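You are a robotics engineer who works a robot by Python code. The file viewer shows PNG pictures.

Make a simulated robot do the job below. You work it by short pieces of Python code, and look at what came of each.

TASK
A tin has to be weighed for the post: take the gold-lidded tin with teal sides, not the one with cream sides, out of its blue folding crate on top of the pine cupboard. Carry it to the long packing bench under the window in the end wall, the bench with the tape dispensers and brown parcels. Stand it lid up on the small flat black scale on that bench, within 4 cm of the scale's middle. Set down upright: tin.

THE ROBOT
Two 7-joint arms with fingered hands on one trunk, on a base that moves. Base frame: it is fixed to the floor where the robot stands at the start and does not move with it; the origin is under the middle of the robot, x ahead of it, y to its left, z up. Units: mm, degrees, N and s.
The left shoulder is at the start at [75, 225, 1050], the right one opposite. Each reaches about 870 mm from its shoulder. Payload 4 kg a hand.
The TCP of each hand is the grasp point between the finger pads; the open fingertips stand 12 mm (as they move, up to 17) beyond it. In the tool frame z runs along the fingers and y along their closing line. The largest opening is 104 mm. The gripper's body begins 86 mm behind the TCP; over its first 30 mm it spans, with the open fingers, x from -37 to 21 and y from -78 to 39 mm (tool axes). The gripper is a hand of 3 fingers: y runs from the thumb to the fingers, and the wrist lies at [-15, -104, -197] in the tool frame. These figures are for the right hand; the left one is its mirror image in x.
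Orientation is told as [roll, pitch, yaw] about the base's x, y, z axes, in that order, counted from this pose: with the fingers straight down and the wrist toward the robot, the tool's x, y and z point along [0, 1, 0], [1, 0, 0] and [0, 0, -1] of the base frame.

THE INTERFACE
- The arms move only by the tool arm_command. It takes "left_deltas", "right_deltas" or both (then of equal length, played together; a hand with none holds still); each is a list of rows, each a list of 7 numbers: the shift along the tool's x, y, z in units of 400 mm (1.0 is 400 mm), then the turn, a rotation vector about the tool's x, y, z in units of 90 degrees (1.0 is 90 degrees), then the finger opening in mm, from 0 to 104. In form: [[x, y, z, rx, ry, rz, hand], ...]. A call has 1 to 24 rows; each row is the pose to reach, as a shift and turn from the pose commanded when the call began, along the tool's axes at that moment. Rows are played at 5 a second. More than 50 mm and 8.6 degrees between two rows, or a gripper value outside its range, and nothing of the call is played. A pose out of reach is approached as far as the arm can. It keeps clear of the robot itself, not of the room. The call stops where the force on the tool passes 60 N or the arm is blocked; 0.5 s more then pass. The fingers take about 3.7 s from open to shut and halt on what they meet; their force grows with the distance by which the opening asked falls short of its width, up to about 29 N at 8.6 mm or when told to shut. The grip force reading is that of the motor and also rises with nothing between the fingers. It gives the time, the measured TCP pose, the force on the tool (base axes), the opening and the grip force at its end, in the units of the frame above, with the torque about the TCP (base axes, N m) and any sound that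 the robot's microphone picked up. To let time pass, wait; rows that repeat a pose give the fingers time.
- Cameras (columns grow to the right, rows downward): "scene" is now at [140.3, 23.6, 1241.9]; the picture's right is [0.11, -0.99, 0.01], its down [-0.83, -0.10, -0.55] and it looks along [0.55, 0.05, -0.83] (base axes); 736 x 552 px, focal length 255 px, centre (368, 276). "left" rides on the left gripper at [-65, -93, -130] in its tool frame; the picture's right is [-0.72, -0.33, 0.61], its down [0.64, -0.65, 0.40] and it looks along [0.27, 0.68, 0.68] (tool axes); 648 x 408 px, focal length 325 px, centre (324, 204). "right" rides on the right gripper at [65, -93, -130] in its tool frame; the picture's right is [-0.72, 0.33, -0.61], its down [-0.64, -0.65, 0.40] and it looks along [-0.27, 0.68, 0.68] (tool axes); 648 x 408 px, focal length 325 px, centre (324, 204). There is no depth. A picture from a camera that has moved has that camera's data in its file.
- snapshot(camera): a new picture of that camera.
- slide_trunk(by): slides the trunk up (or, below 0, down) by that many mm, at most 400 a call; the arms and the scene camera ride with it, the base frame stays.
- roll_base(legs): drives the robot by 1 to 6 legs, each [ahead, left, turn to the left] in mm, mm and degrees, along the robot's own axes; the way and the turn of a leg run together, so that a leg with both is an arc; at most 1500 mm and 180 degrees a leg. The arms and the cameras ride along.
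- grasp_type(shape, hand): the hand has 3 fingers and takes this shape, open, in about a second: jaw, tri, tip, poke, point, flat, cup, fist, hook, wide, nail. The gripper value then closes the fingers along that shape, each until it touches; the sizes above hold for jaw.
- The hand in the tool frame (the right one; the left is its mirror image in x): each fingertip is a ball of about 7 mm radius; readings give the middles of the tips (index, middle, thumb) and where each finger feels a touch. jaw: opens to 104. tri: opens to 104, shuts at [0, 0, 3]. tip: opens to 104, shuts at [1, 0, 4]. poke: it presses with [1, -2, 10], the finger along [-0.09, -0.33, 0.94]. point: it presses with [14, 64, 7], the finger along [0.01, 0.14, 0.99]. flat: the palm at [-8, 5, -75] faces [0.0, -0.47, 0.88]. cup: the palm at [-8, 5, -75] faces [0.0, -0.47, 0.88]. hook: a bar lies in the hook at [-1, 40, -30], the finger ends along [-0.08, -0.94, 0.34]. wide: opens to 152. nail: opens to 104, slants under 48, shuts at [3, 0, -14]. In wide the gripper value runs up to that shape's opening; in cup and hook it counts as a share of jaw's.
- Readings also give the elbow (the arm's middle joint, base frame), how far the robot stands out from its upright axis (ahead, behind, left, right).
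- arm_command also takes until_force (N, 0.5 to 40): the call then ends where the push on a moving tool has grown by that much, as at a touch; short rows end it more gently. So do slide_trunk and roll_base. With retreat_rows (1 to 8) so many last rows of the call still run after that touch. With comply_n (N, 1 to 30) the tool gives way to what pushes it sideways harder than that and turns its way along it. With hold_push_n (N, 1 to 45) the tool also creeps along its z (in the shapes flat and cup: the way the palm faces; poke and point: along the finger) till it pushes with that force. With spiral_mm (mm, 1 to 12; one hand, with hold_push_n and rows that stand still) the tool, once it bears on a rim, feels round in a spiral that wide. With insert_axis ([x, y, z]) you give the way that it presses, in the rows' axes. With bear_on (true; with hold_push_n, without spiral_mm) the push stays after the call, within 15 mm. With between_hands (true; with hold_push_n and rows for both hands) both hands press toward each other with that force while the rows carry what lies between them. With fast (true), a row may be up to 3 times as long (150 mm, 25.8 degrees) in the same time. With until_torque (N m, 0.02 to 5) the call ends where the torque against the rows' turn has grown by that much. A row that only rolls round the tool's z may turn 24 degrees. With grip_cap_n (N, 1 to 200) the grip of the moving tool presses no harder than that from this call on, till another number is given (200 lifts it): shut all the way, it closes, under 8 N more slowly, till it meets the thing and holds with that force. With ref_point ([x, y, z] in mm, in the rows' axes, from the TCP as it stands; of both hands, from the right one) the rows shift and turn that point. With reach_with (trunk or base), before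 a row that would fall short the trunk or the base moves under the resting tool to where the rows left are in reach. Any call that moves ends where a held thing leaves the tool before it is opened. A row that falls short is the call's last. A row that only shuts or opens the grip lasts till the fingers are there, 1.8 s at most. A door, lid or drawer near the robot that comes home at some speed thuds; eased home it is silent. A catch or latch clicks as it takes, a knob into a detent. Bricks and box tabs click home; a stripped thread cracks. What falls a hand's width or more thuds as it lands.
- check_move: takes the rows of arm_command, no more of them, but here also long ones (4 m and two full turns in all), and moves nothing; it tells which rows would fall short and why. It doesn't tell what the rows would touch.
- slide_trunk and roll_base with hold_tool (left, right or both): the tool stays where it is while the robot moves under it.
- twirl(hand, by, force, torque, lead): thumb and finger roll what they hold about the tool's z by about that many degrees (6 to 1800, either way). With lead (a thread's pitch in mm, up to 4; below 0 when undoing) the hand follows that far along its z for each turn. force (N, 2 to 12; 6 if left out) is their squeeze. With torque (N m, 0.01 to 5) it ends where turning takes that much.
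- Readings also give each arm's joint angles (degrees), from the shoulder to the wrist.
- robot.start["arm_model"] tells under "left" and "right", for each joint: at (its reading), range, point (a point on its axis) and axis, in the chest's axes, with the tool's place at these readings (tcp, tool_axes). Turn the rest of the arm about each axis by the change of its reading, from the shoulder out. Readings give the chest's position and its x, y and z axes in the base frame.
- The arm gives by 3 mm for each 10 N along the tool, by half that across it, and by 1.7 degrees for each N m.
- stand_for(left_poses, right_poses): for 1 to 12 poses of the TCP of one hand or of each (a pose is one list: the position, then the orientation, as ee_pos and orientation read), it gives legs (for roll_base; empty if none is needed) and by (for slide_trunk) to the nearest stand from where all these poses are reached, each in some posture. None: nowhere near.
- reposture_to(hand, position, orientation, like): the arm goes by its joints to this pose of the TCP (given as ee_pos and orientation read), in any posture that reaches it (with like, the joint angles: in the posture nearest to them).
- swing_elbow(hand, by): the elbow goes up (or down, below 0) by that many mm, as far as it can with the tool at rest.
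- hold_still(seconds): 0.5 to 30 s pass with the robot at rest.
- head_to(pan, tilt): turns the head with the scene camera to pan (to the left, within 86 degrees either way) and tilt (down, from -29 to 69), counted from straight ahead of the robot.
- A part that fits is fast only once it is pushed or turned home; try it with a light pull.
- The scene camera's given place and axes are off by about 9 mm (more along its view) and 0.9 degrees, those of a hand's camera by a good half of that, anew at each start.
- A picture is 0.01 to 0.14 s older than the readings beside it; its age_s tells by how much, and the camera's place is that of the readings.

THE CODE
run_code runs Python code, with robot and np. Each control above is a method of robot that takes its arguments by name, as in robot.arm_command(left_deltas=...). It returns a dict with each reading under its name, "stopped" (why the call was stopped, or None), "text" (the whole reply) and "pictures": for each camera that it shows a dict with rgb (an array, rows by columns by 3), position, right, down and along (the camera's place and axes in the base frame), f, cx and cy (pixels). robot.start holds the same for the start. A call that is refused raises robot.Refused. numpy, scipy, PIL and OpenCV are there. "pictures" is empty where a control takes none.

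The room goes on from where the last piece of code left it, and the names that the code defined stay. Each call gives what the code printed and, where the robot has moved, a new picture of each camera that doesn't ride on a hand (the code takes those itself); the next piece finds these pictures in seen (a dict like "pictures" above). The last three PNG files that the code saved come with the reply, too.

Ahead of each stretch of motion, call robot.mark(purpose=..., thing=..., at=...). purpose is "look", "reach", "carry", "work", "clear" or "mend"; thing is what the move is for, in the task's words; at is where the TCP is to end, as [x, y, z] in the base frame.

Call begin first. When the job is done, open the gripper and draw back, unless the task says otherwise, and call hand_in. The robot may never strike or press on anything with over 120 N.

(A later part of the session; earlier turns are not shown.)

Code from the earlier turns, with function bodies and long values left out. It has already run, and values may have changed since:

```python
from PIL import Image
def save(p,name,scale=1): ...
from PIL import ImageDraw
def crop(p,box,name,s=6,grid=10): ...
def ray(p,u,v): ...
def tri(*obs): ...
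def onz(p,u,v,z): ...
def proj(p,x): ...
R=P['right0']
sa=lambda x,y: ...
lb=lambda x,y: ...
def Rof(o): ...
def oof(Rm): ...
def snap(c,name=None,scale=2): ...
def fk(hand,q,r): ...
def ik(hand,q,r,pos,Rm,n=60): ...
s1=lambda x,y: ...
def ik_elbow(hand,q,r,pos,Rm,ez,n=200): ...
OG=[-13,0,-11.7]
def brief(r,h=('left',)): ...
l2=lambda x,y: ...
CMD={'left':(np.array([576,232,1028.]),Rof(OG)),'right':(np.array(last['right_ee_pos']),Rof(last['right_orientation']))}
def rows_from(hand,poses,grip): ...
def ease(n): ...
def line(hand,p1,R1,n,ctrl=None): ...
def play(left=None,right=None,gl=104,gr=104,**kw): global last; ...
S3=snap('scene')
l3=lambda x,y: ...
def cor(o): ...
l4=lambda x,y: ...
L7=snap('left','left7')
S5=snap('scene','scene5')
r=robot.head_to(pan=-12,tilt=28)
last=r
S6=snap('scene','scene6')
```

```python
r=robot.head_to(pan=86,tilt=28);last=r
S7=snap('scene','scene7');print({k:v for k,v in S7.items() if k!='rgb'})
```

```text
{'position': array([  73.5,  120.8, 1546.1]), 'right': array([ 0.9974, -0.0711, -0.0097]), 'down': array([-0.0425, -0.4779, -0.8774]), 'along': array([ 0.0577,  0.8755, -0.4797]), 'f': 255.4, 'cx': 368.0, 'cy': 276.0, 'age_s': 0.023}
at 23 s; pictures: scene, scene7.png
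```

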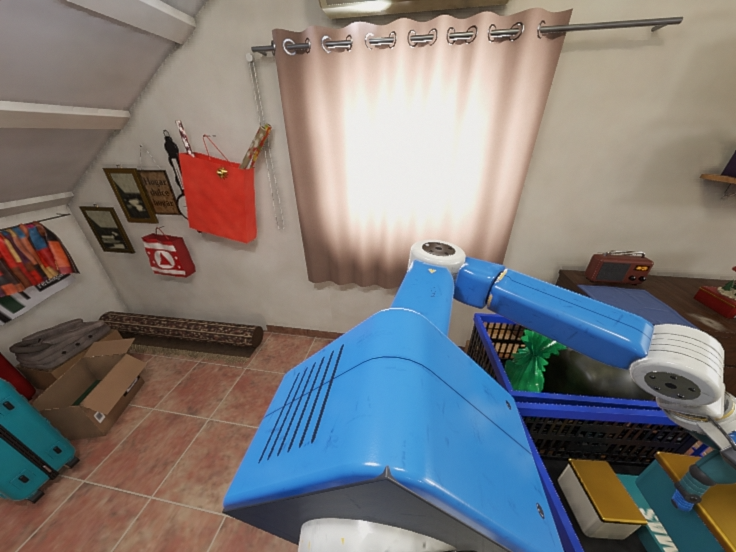

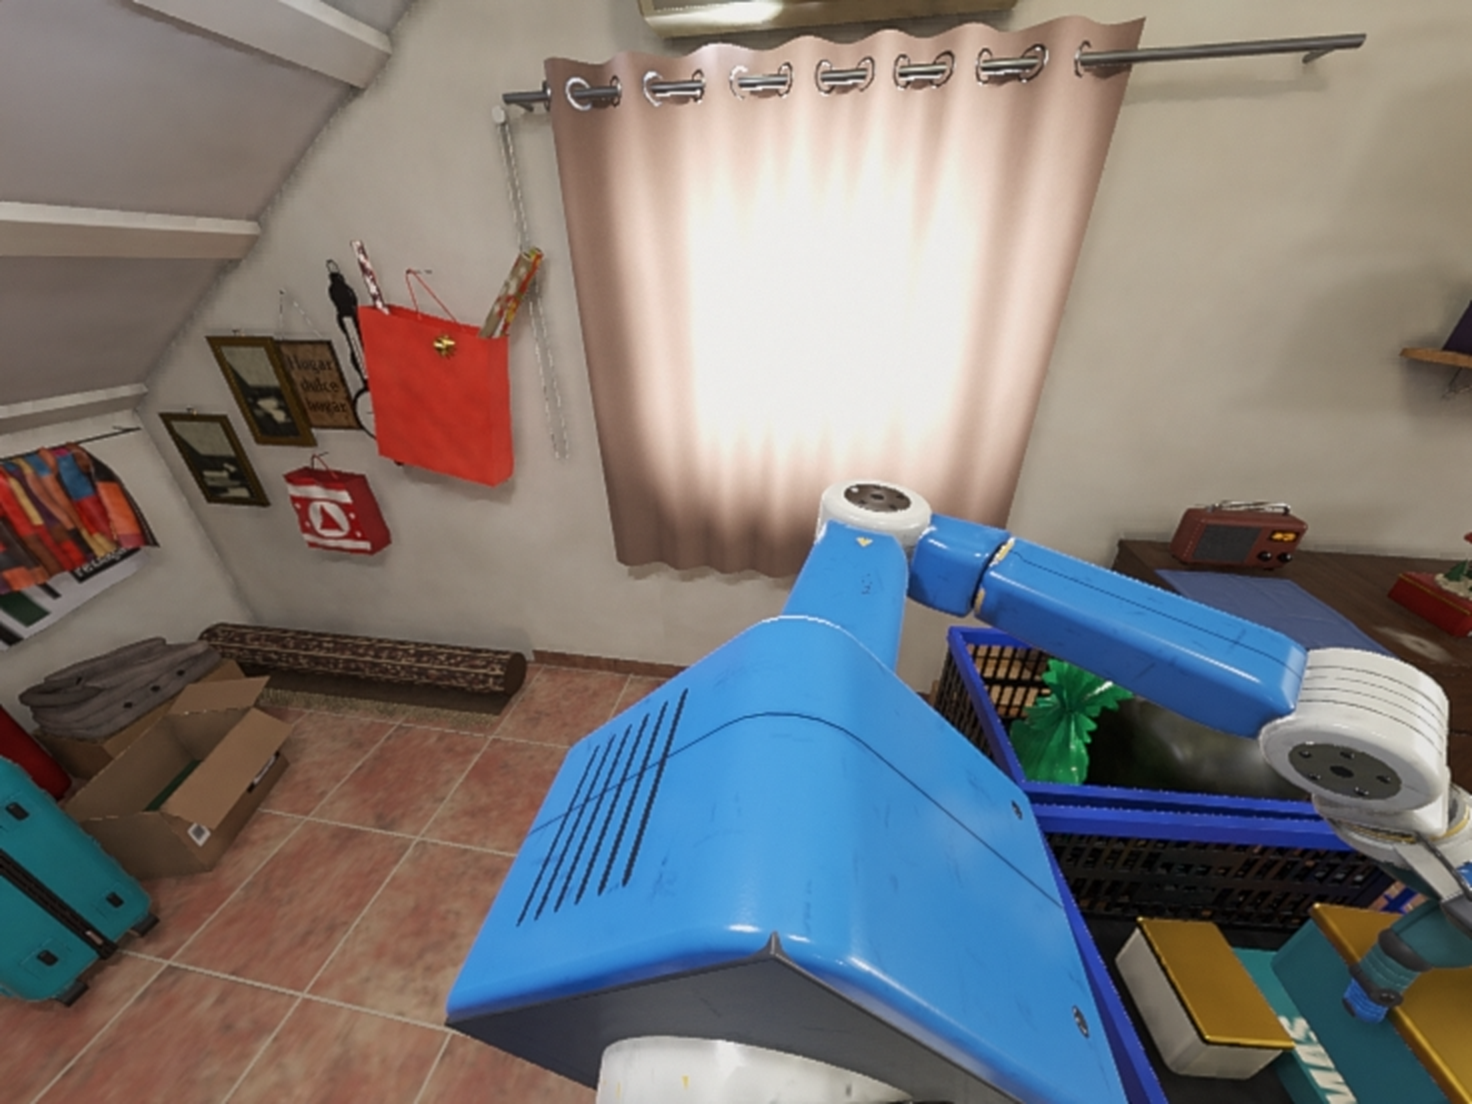

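```python
import cv2
def ortho(p,xr,yr,z=0,res=8):
    xs=np.arange(xr[1],xr[0],-res);ys=np.arange(yr[1],yr[0],-res)
    X,Y=np.meshgrid(xs,ys,indexing='ij');D=np.stack([X,Y,np.full_like(X,z)],-1)-p['position']
    Z=D@p['along'];U=p['cx']+p['f']*(D@p['right'])/Z-0.5;V=p['cy']+p['f']*(D@p['down'])/Z-0.5
    U[Z<=0]=-10
    return cv2.remap(np.asarray(p['rgb']).astype(np.uint8),U.astype(np.float32),V.astype(np.float32),cv2.INTER_CUBIC)
def gridimg(a,xr,yr,res,step=500):
    im=Image.fromarray(a);d=ImageDraw.Draw(im,'RGBA')
    for x in range(int(np.ceil(xr[0]/step))*step,int(xr[1]),step):
        v=(xr[1]-x)/res;d.line([(0,v),(im.width,v)],fill=(0,255,255,70));d.text((2,v),f'x{x}',fill=(255,255,0))
    for y in range(int(np.ceil(yr[0]/step))*step,int(yr[1]),step):
        u=(yr[1]-y)/res;d.line([(u,0),(u,im.height)],fill=(0,255,255,70));d.text((u,2),f'y{y}',fill=(255,255,0))
    return im
xr=(-500,5800);yr=(-3000,1600)
gridimg(ortho(S6,xr,yr,0,5),xr,yr,5).save('a.png')
xr2=(-1800,2500);yr2=(-2600,1700)
gridimg(ortho(S3,xr2,yr2,0,4),xr2,yr2,4).save('b.png')
a=ortho(S5,xr2,yr2,0,4);b=ortho(S7,xr2,yr2,0,4);gridimg(np.maximum(a,b),xr2,yr2,4).save('c.png')
s6=lambda x,y:(S6,230+x/5,90+y/5)
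for n,q in dict(tableNL=(747,898),tableNR=(1330,912),tableFR=(1236,808),stoolNR=(528,893),stoolNL=(405,903),benchL=(597,660),benchR=(1118,672),sewN=(297,880),sewF=(467,633),shred=(570,648),boxL=(835,783),bin=(1165,787),dresser=(238,908)).items():print(n,onz(*s6(*q),0))
print('table legs R cam',onz(R,400+110/6,668/6,0),onz(R,400+222/6,540/6,0),'bench leg',onz(R,400+212/6,162/6,0))
```

```text
tableNL [3110.5 -811.4    0. ]
tableNR [ 2747.5 -2316.9     0. ]
tableFR [ 3435.4 -2480.8     0. ]
stoolNR [3246.7 -240.1    0. ]
stoolNL [3247.2   83.3    0. ]
benchL [5352.8 -738.6    0. ]
benchR [ 4832.3 -2834.9     0. ]
sewN [3439.5  368.     0. ]
sewF [5856.  -231.5    0. ]
shred [5547.6 -650.6    0. ]
boxL [ 3859.4 -1298.2     0. ]
bin [ 3636.4 -2351.8     0. ]
dresser [3297.3  508.8    0. ]
table legs R cam [3172.1 -761.8    0. ] [3910.  -919.3    0. ] bench leg [5520.4 -653.1    0. ]
at 23 s; pictures: a.png, b.png, c.png
```

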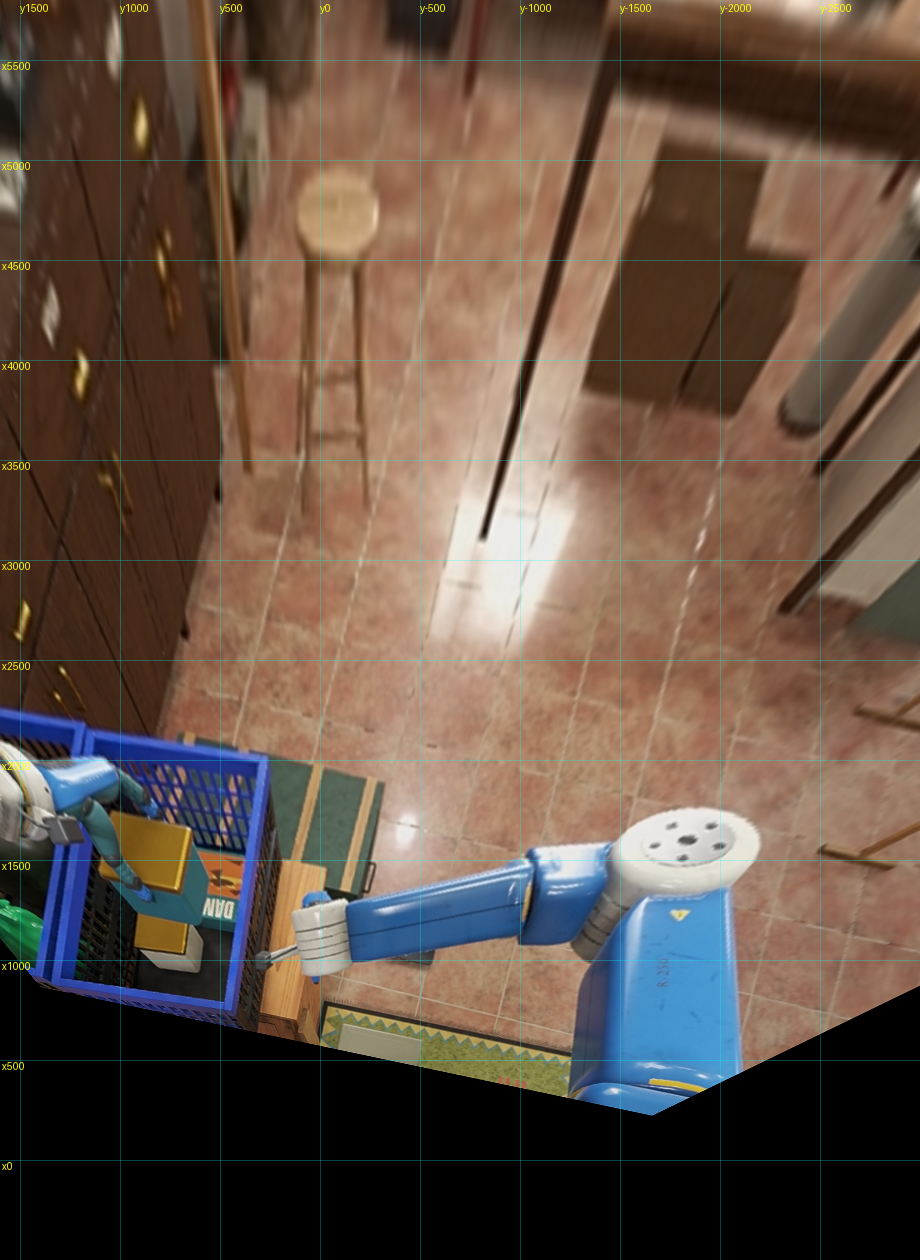

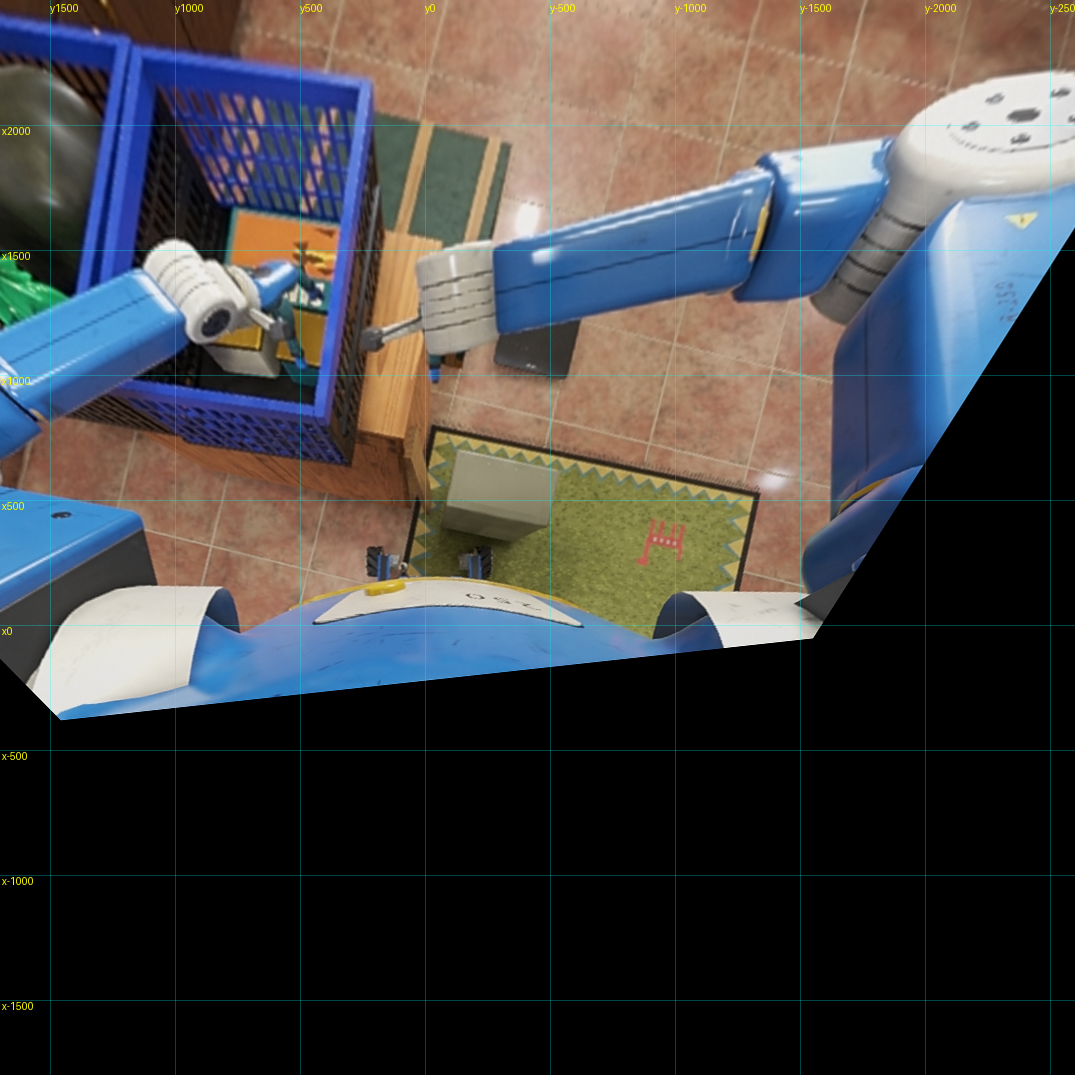

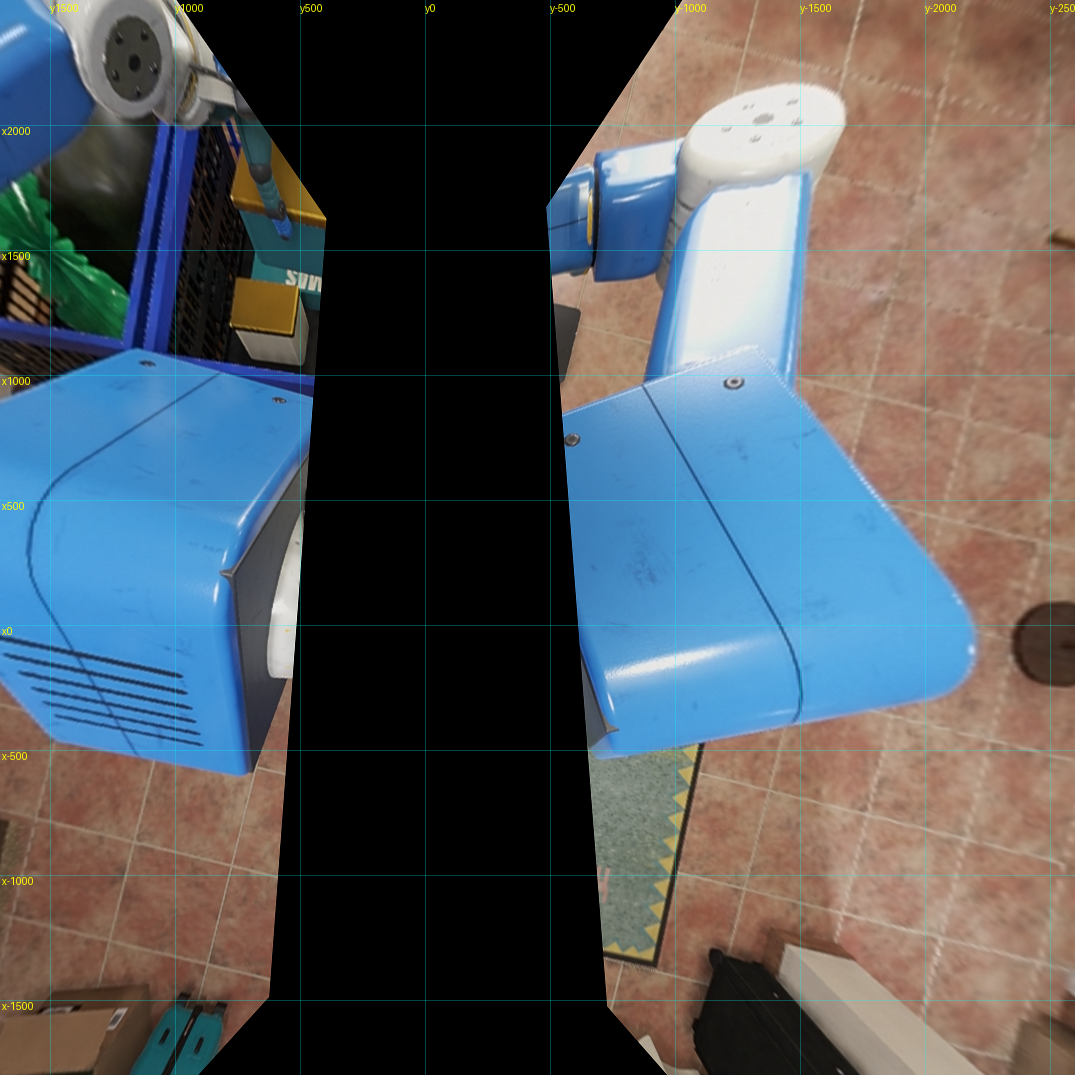

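```python
def pose(): return np.array(last['robot x, y, heading'],float)
def rot2(a): a=np.radians(a);return np.array([[np.cos(a),-np.sin(a)],[np.sin(a),np.cos(a)]])
def leg(a,b):
    d=rot2(-a[2])@(np.array(b[:2],float)-a[:2]);th=np.radians(b[2]-a[2])
    if abs(th)>1e-6:
        V=np.array([[np.sin(th),-(1-np.cos(th))],[1-np.cos(th),np.sin(th)]])/th;d=np.linalg.solve(V,d)
    return [float(d[0]),float(d[1]),float(np.degrees(th))]
def tcp_after(b,h='left'):
    a=pose();p=np.array(last[h+'_ee_pos']);l=rot2(-a[2])@(p[:2]-a[:2]);w=rot2(b[2])@l+b[:2]
    return [float(round(w[0])),float(round(w[1])),float(round(p[2]))]
def sync():
    for h in ('left','right'):CMD[h]=(np.array(last[h+'_ee_pos']),Rof(last[h+'_orientation']))
def drive(wps,**kw):
    global last
    a=pose();legs=[]
    for b in wps: b=np.array(b,float);legs.append(leg(a,b));a=b
    print('legs',np.round(legs))
    robot.mark(purpose="carry",thing="gold-lidded tin with teal sides",at=tcp_after(a))
    r=robot.roll_base(legs=legs,**kw);last=r;sync();return r
robot.mark(purpose="look",thing="floor on the way to the packing bench",at=[545,245,1110])
last=robot.head_to(pan=-15,tilt=48)
r=drive([[-110,-40,-45]]);brief(r)
S8=snap('scene','scene8');R8=snap('right','right8')
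a=ortho(S8,xr2,yr2,0,4);gridimg(a,xr2,yr2,4).save('c.png')
```

```text
legs [[-86. -79. -45.]]
stopped: None t 28.4
  left ee_pos [444.7, -255.8, 1111.1]
  left orientation [-13.0, -0.1, -57.5]
  left force [-1.2, -0.2, -1.6]
  left torque [0.02, 0.02, 0.06]
  left grip_width 81.3
  left grip_force 29.3
  left fingertips [[-5.9, 48.5, 4.1], [10.2, 47.8, 3.9], [-0.3, -48.4, 3.4]]
  left joint angles [48.8, 82.6, -49.7, 117.9, 74.0, -50.4, 44.2]
  left elbow [410.4, 170.3, 1313.7]
  left_touch [[-6.5, 45.1, 2.5], [10.3, 43.2, 4.5], [-1.2, -42.5, -1.8]]
  robot x, y, heading [-109.2, -41.1, -45.7]
  stands out [618.0, 336.0, 600.0, 375.0]
  chest position [-100.8, -23.9, 1313.2]
at 28 s; pictures: scene, scene8.png, right8.png, c.png
```

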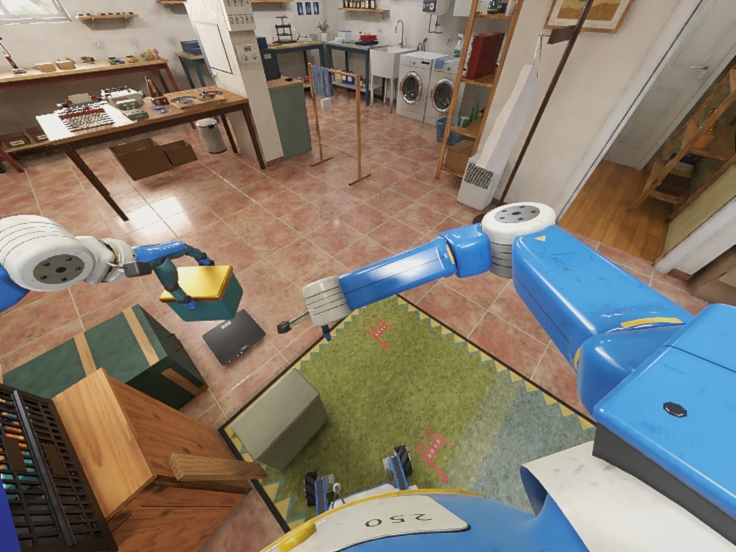

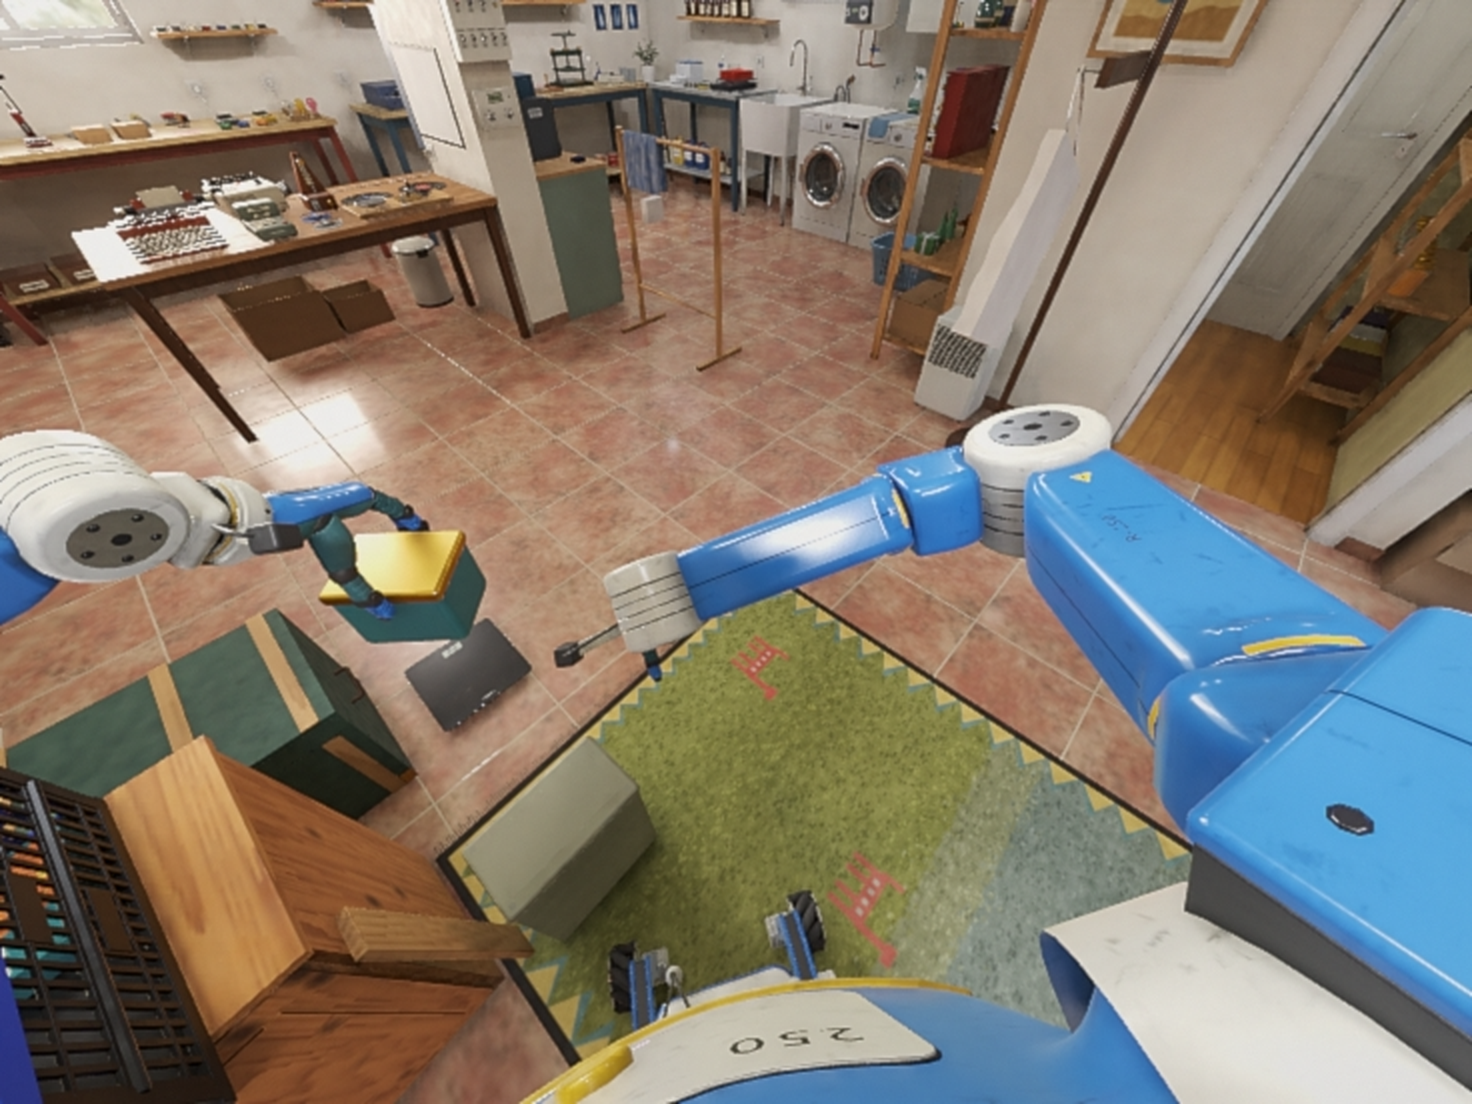

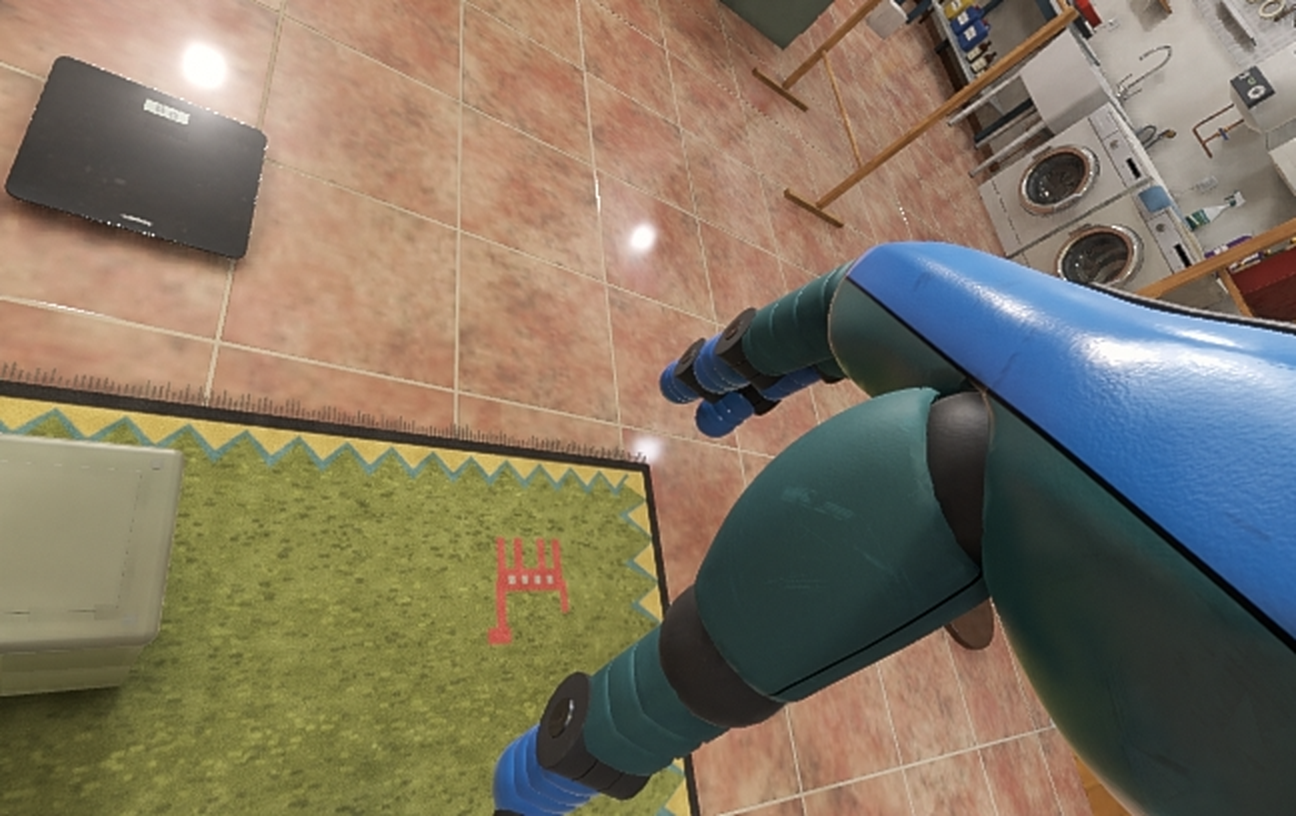

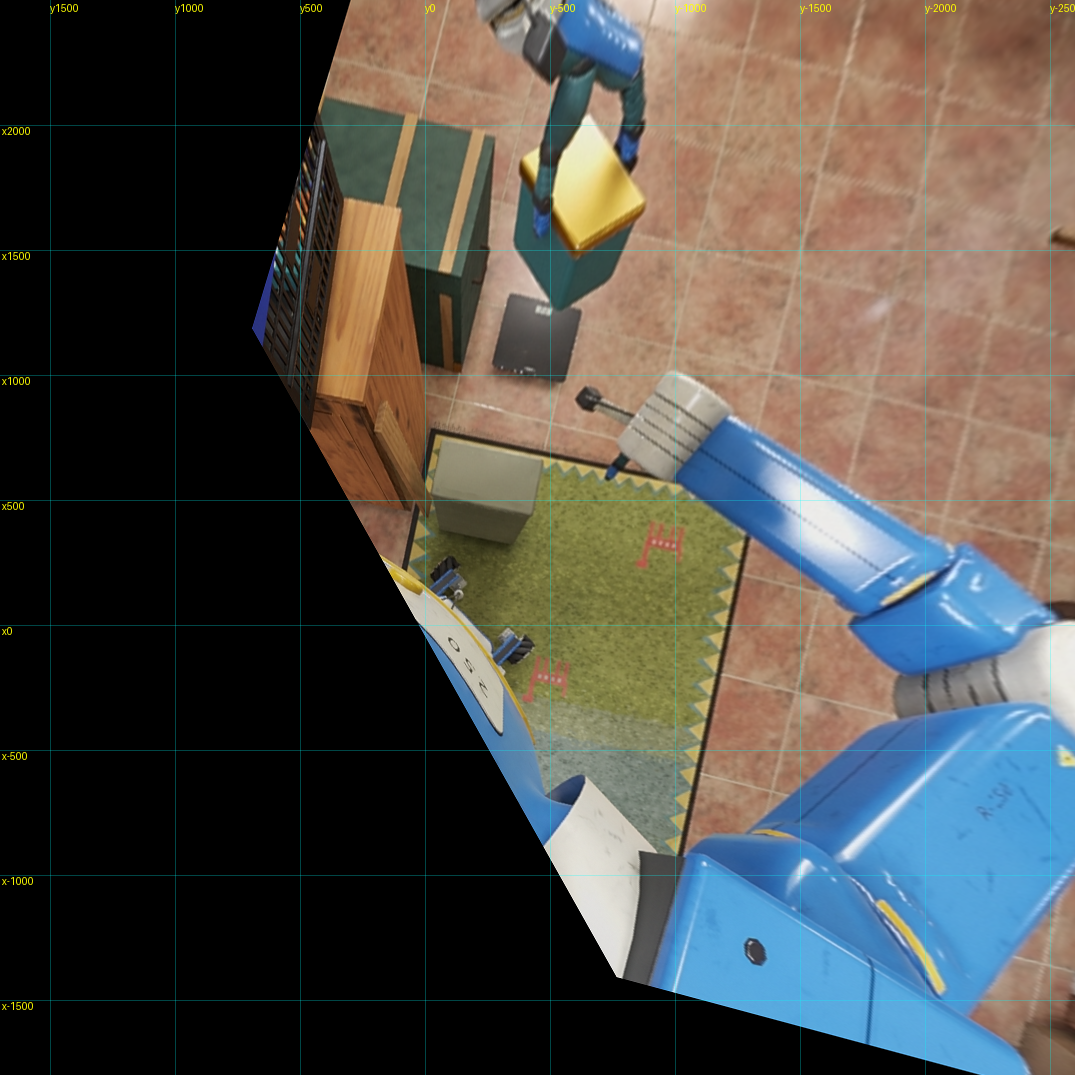

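```python
crop(L7,(190,0,350,110),'a.png',9)
crop(S8,(280,420,440,530),'b.png',9)
crop(S8,(0,20,200,110),'c.png',8)
```

```text
at 28 s; pictures: a.png, b.png, c.png
```

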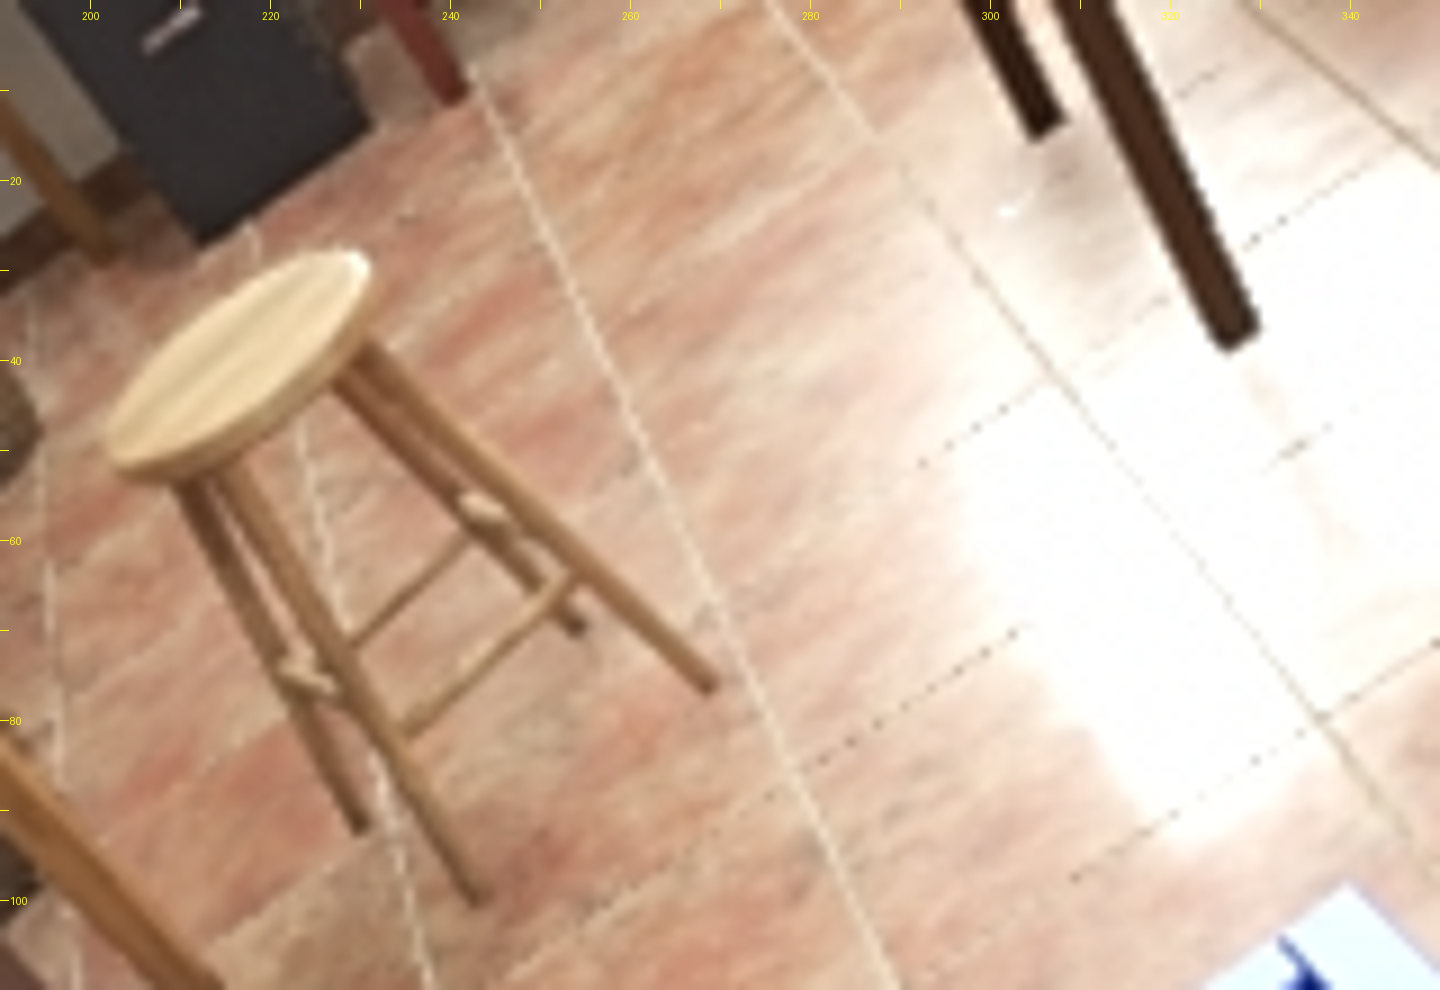

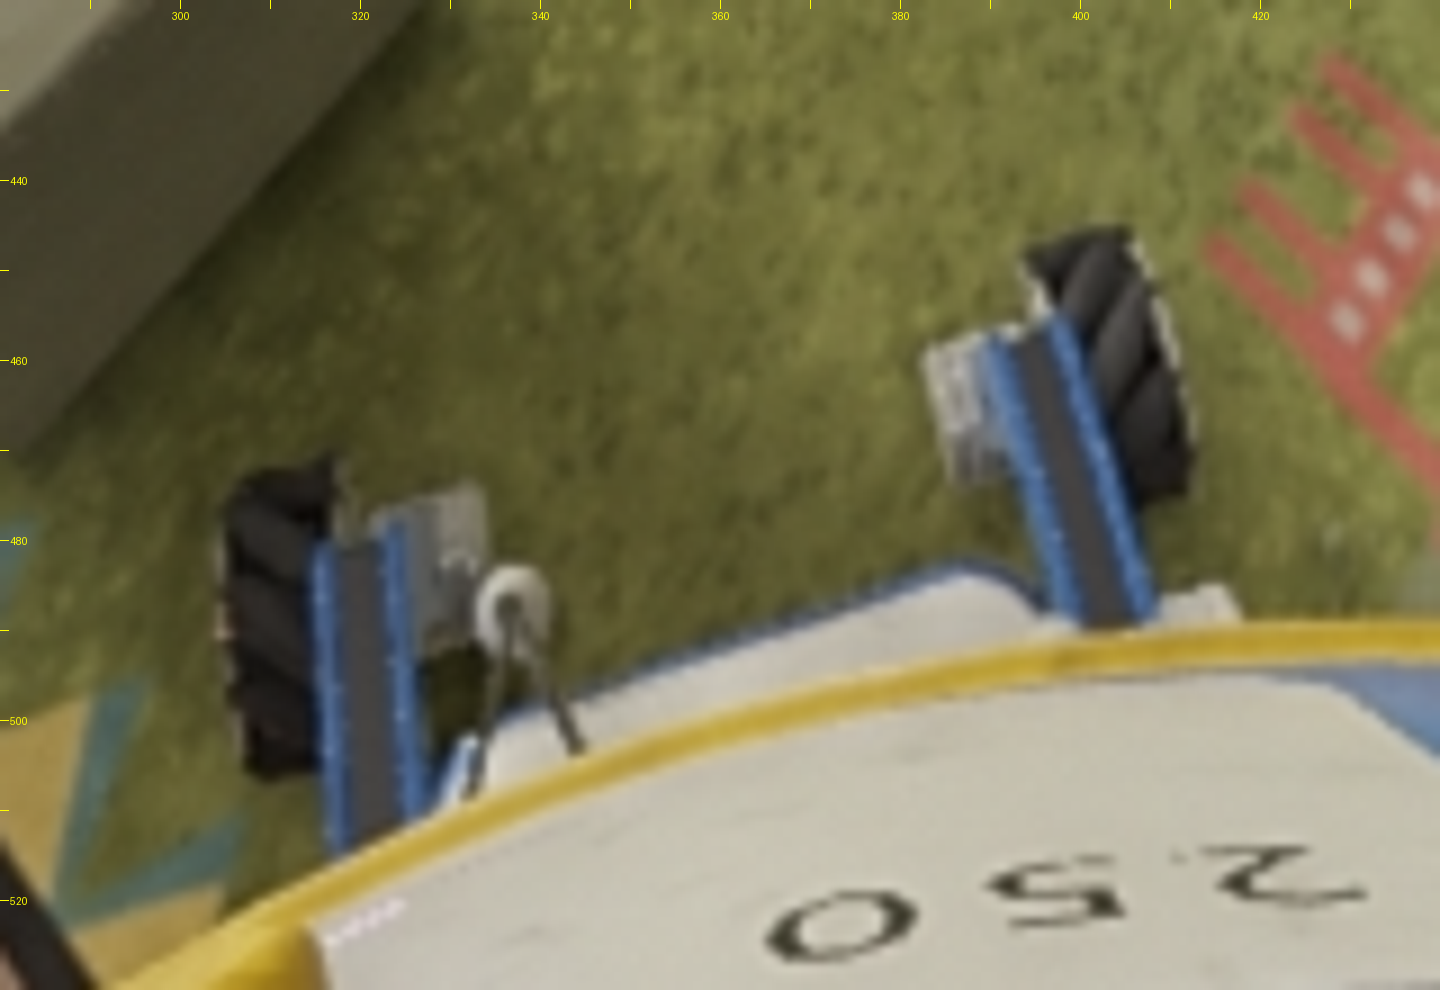

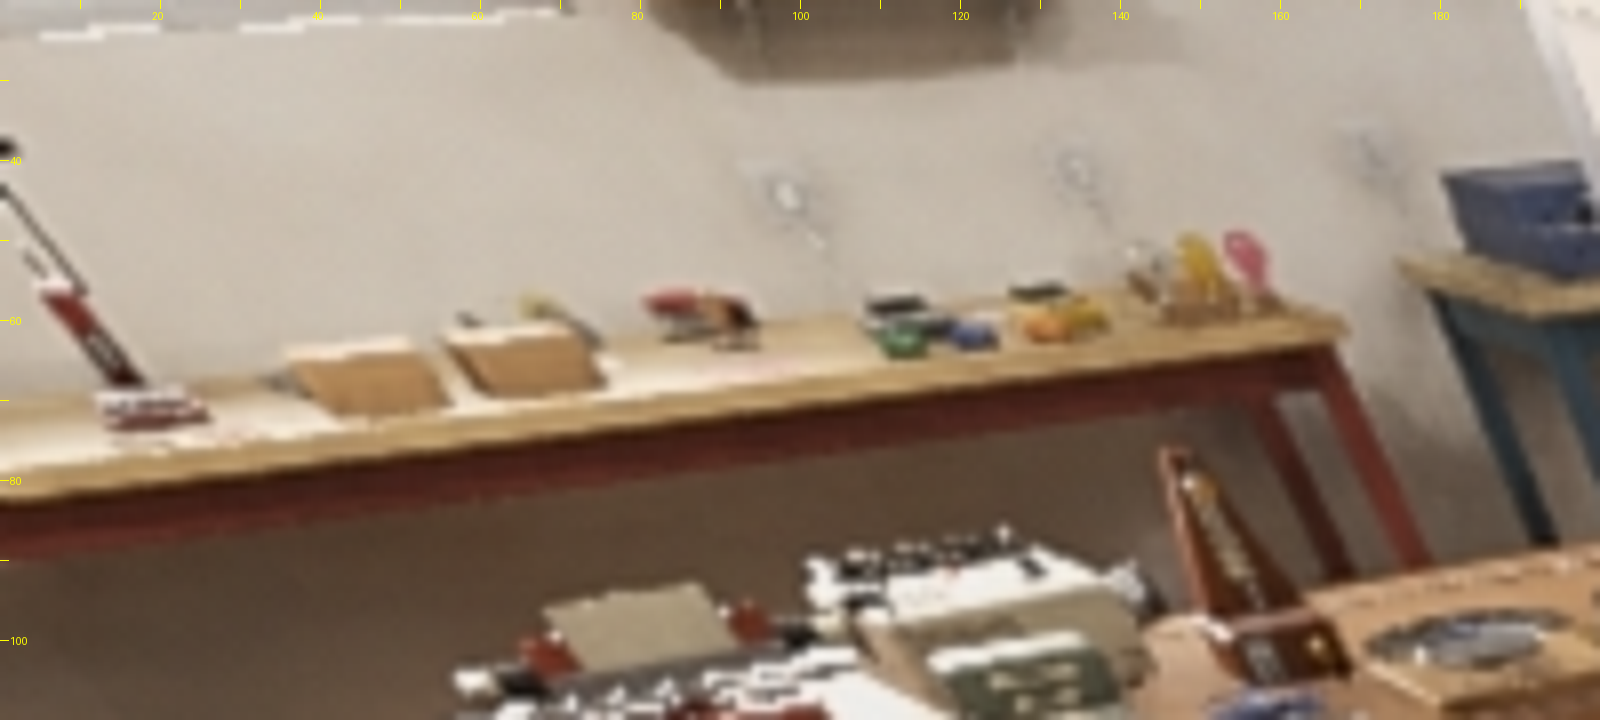

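```python
RA=-12.5
def uv(p): return (rot2(-RA)@np.array(p[:2],float)).round(0)
def xy(u,v): return (rot2(RA)@np.array([u,v],float)).round(0)
l7=lambda x,y:cor((L7,190+x/9,y/9))
for n,q in dict(stoolNR=(720,688),stoolFR=(588,628),stoolNL=(478,905),tabN=(1222,352),tabF=(1035,143),g1=(900,988),g2=(472,75),h1=(1400,825),h2=(770,5)).items():
    w=onz(*l7(*q),0);print(n,w,uv(w))
ps=pose()
for z in (76,110):
  for q in [(220,600),(1188,420),(230,485),(1135,230),(1235,600)]:
    w=onz(S8,280+q[0]/9,420+q[1]/9,z);print(z,rot2(-ps[2])@(w[:2]-ps[:2]))
for n,q in dict(rackA1=(622,331),rackA2=(663,316),rackB1=(698,369),rackB2=(741,349),shelf=(875,358),heater=(915,402),coat=(946,440),green=(622,302),pillar=(530,337),wash=(793,231),basket=(880,290),tabNL=(252,441)).items():
    w=onz(S8,q[0]/2,q[1]/2,0);print(n,w,uv(w))
```

```text
stoolNR [3212.1 -214.8    0. ] [3182.  486.]
stoolFR [3518.8 -185.3    0. ] [3475.  581.]
stoolNL [3191.   100.8    0. ] [3094.  789.]
tabN [3070.2 -766.     0. ] [3163.  -83.]
tabF [3741.2 -931.5    0. ] [3854. -100.]
g1 [2577.3  -95.5    0. ] [2537.  465.]
g2 [5283.7 -757.3    0. ] [5322.  404.]
h1 [2291.4 -434.5    0. ] [2331.   72.]
h2 [ 4669.8 -1019.5     0. ] [4780.   15.]
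76 [264.17600867 233.05453534]
76 [ 209.69803206 -245.15592049]
76 [307.35222063 224.03540451]
76 [ 292.61141109 -247.96155367]
76 [ 138.08542297 -241.2221921 ]
110 [260.99094227 227.49977594]
110 [ 207.71901257 -239.45210756]
110 [303.1039816  218.67980323]
110 [ 288.65091263 -242.14051837]
110 [ 137.87490237 -235.56748777]
rackA1 [ 2266.6 -2692.6     0. ] [ 2796. -2138.]
rackA2 [ 2167.1 -3020.8     0. ] [ 2770. -2480.]
rackB1 [ 1564.5 -2518.9     0. ] [ 2073. -2121.]
rackB2 [ 1466.2 -2870.1     0. ] [ 2053. -2485.]
shelf [  695.1 -3186.4     0. ] [ 1368. -2960.]
heater [  337.  -2813.5     0. ] [  938. -2674.]
coat [   99.6 -2541.      0. ] [  647. -2459.]
green [ 2556.8 -3065.1    -0. ] [ 3160. -2439.]
pillar [ 2723.2 -2322.6     0. ] [ 3161. -1678.]
wash [ 2190.3 -5189.1     0. ] [ 3262. -4592.]
basket [ 1017.1 -4238.1     0. ] [ 1910. -3917.]
tabNL [3080.9 -802.3    0. ] [3182. -116.]
at 28 s; pictures: none, as the robot has not moved
```

```python
RA=-13.6
OBS={'box':[(385,-75),(328,-345),(530,-395),(585,-120)],'scale':[(1030,-270),(975,-560),(1265,-625),(1325,-340)],'trunk':[(1010,-150),(1460,-290),(1650,500),(1200,600)]}
def sample(a,b,n=40):
    l=leg(np.array(a,float),np.array(b,float));out=[]
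    for t in np.linspace(0,1,n):
        th=np.radians(l[2]*t);d=np.array(l[:2])*t
        if abs(th)>1e-6:d=np.array([[np.sin(th),-(1-np.cos(th))],[1-np.cos(th),np.sin(th)]])/th@d
        out.append(np.r_[a[:2]+rot2(a[2])@d,a[2]+l[2]*t])
    return out
def clear(wps,obs=OBS,hx=325,hy=242):
    a=pose()
    for b in wps:
        res={}
        for n,poly in obs.items():
            poly=np.array(poly,float);pts=np.concatenate([np.linspace(poly[i],poly[(i+1)%len(poly)],40) for i in range(len(poly))])
            m=1e9
            for s in sample(a,b):
                l=np.abs((pts-s[:2])@rot2(s[2]))-[hx,hy];m=min(m,np.linalg.norm(np.maximum(l,0),axis=1).min())
            res[n]=round(m)
        print(b,np.round(leg(a,np.array(b,float))),res);a=np.array(b,float)
W=[[-150,-760,-30],[1330,-1030,-13.6],[2470,-345,-13.6]]
clear(W)
W=[[-130,-790,-22],[1340,-1030,3],[2470,-345,-13.6]]
clear(W)
W=[[-150,-700,-45.7],[1150,-1020,10],[2470,-345,-13.6]]
clear(W)
W=[[-150,-700,-35],[700,-1000,-13.6],[1600,-1030,-13.6],[2470,-345,-13.6]]
clear(W)
```

```text
[-150, -760, -30] [ 410. -595.   16.] {'box': 72, 'scale': 729, 'trunk': 720}
[1330, -1030, -13.6] [1479.  300.   16.] {'box': 239, 'scale': 134, 'trunk': 508}
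[2470, -345, -13.6] [947. 934.   0.] {'box': 630, 'scale': 0, 'trunk': 167}
[-130, -790, -22] [ 403. -638.   24.] {'box': 78, 'scale': 724, 'trunk': 720}
[1340, -1030, 3] [1501.    6.   25.] {'box': 329, 'scale': 166, 'trunk': 491}
[2470, -345, -13.6] [1066.  789.  -17.] {'box': 626, 'scale': 0, 'trunk': 136}
[-150, -700, -45.7] [ 443. -489.    0.] {'box': 52, 'scale': 711, 'trunk': 720}
[1150, -1020, 10] [1390.   98.   56.] {'box': 329, 'scale': 127, 'trunk': 436}
[2470, -345, -13.6] [1307.  721.  -24.] {'box': 504, 'scale': 0, 'trunk': 64}
[-150, -700, -35] [ 396. -529.   11.] {'box': 65, 'scale': 721, 'trunk': 720}
[700, -1000, -13.6] [903.  77.  21.] {'box': 282, 'scale': 250, 'trunk': 641}
[1600, -1030, -13.6] [882. 182.   0.] {'box': 296, 'scale': 91, 'trunk': 444}
[2470, -345, -13.6] [685. 870.   0.] {'box': 873, 'scale': 120, 'trunk': 263}
at 28 s; pictures: none, as the robot has not moved
```

```python
W=[[-170,-720,-33],[800,-1060,-13.6],[1650,-1070,-13.6],[2470,-345,-13.6]]
clear(W)
r=drive(W);brief(r)
S9=snap('scene','scene9');R9=snap('right','right9');L9=snap('left','left9')
```

```text
[-170, -720, -33] [ 384. -565.   13.] {'box': 76, 'scale': 739, 'trunk': 720}
[800, -1060, -13.6] [1030.   72.   19.] {'box': 307, 'scale': 285, 'trunk': 669}
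[1650, -1070, -13.6] [829. 190.   0.] {'box': 354, 'scale': 132, 'trunk': 473}
[2470, -345, -13.6] [627. 897.   0.] {'box': 935, 'scale': 183, 'trunk': 305}
legs [[ 384. -565.   13.]
 [1030.   72.   19.]
 [ 829.  190.    0.]
 [ 627.  897.    0.]]
stopped: None t 46.3
  left ee_pos [3069.0, -203.0, 1107.4]
  left orientation [-13.2, 0.2, -25.7]
  left force [-0.3, 0.0, -1.7]
  left torque [0.02, 0.01, 0.0]
  left grip_width 81.0
  left grip_force 28.9
  left fingertips [[-6.7, 49.4, 4.3], [10.2, 48.6, 4.7], [-0.3, -48.4, 3.4]]
  left joint angles [47.7, 85.2, -48.9, 118.9, 76.0, -48.7, 43.1]
  left elbow [2800.9, 151.2, 1324.7]
  left_touch [[-7.1, 45.2, 1.9], [10.0, 43.8, 4.0], [-1.2, -42.9, -2.7]]
  robot x, y, heading [2480.4, -310.2, -13.7]
  stands out [622.0, 343.0, 596.0, 375.0]
  chest position [2487.8, -304.6, 1309.2]
at 46 s; pictures: scene, scene9.png, right9.png, left9.png
```

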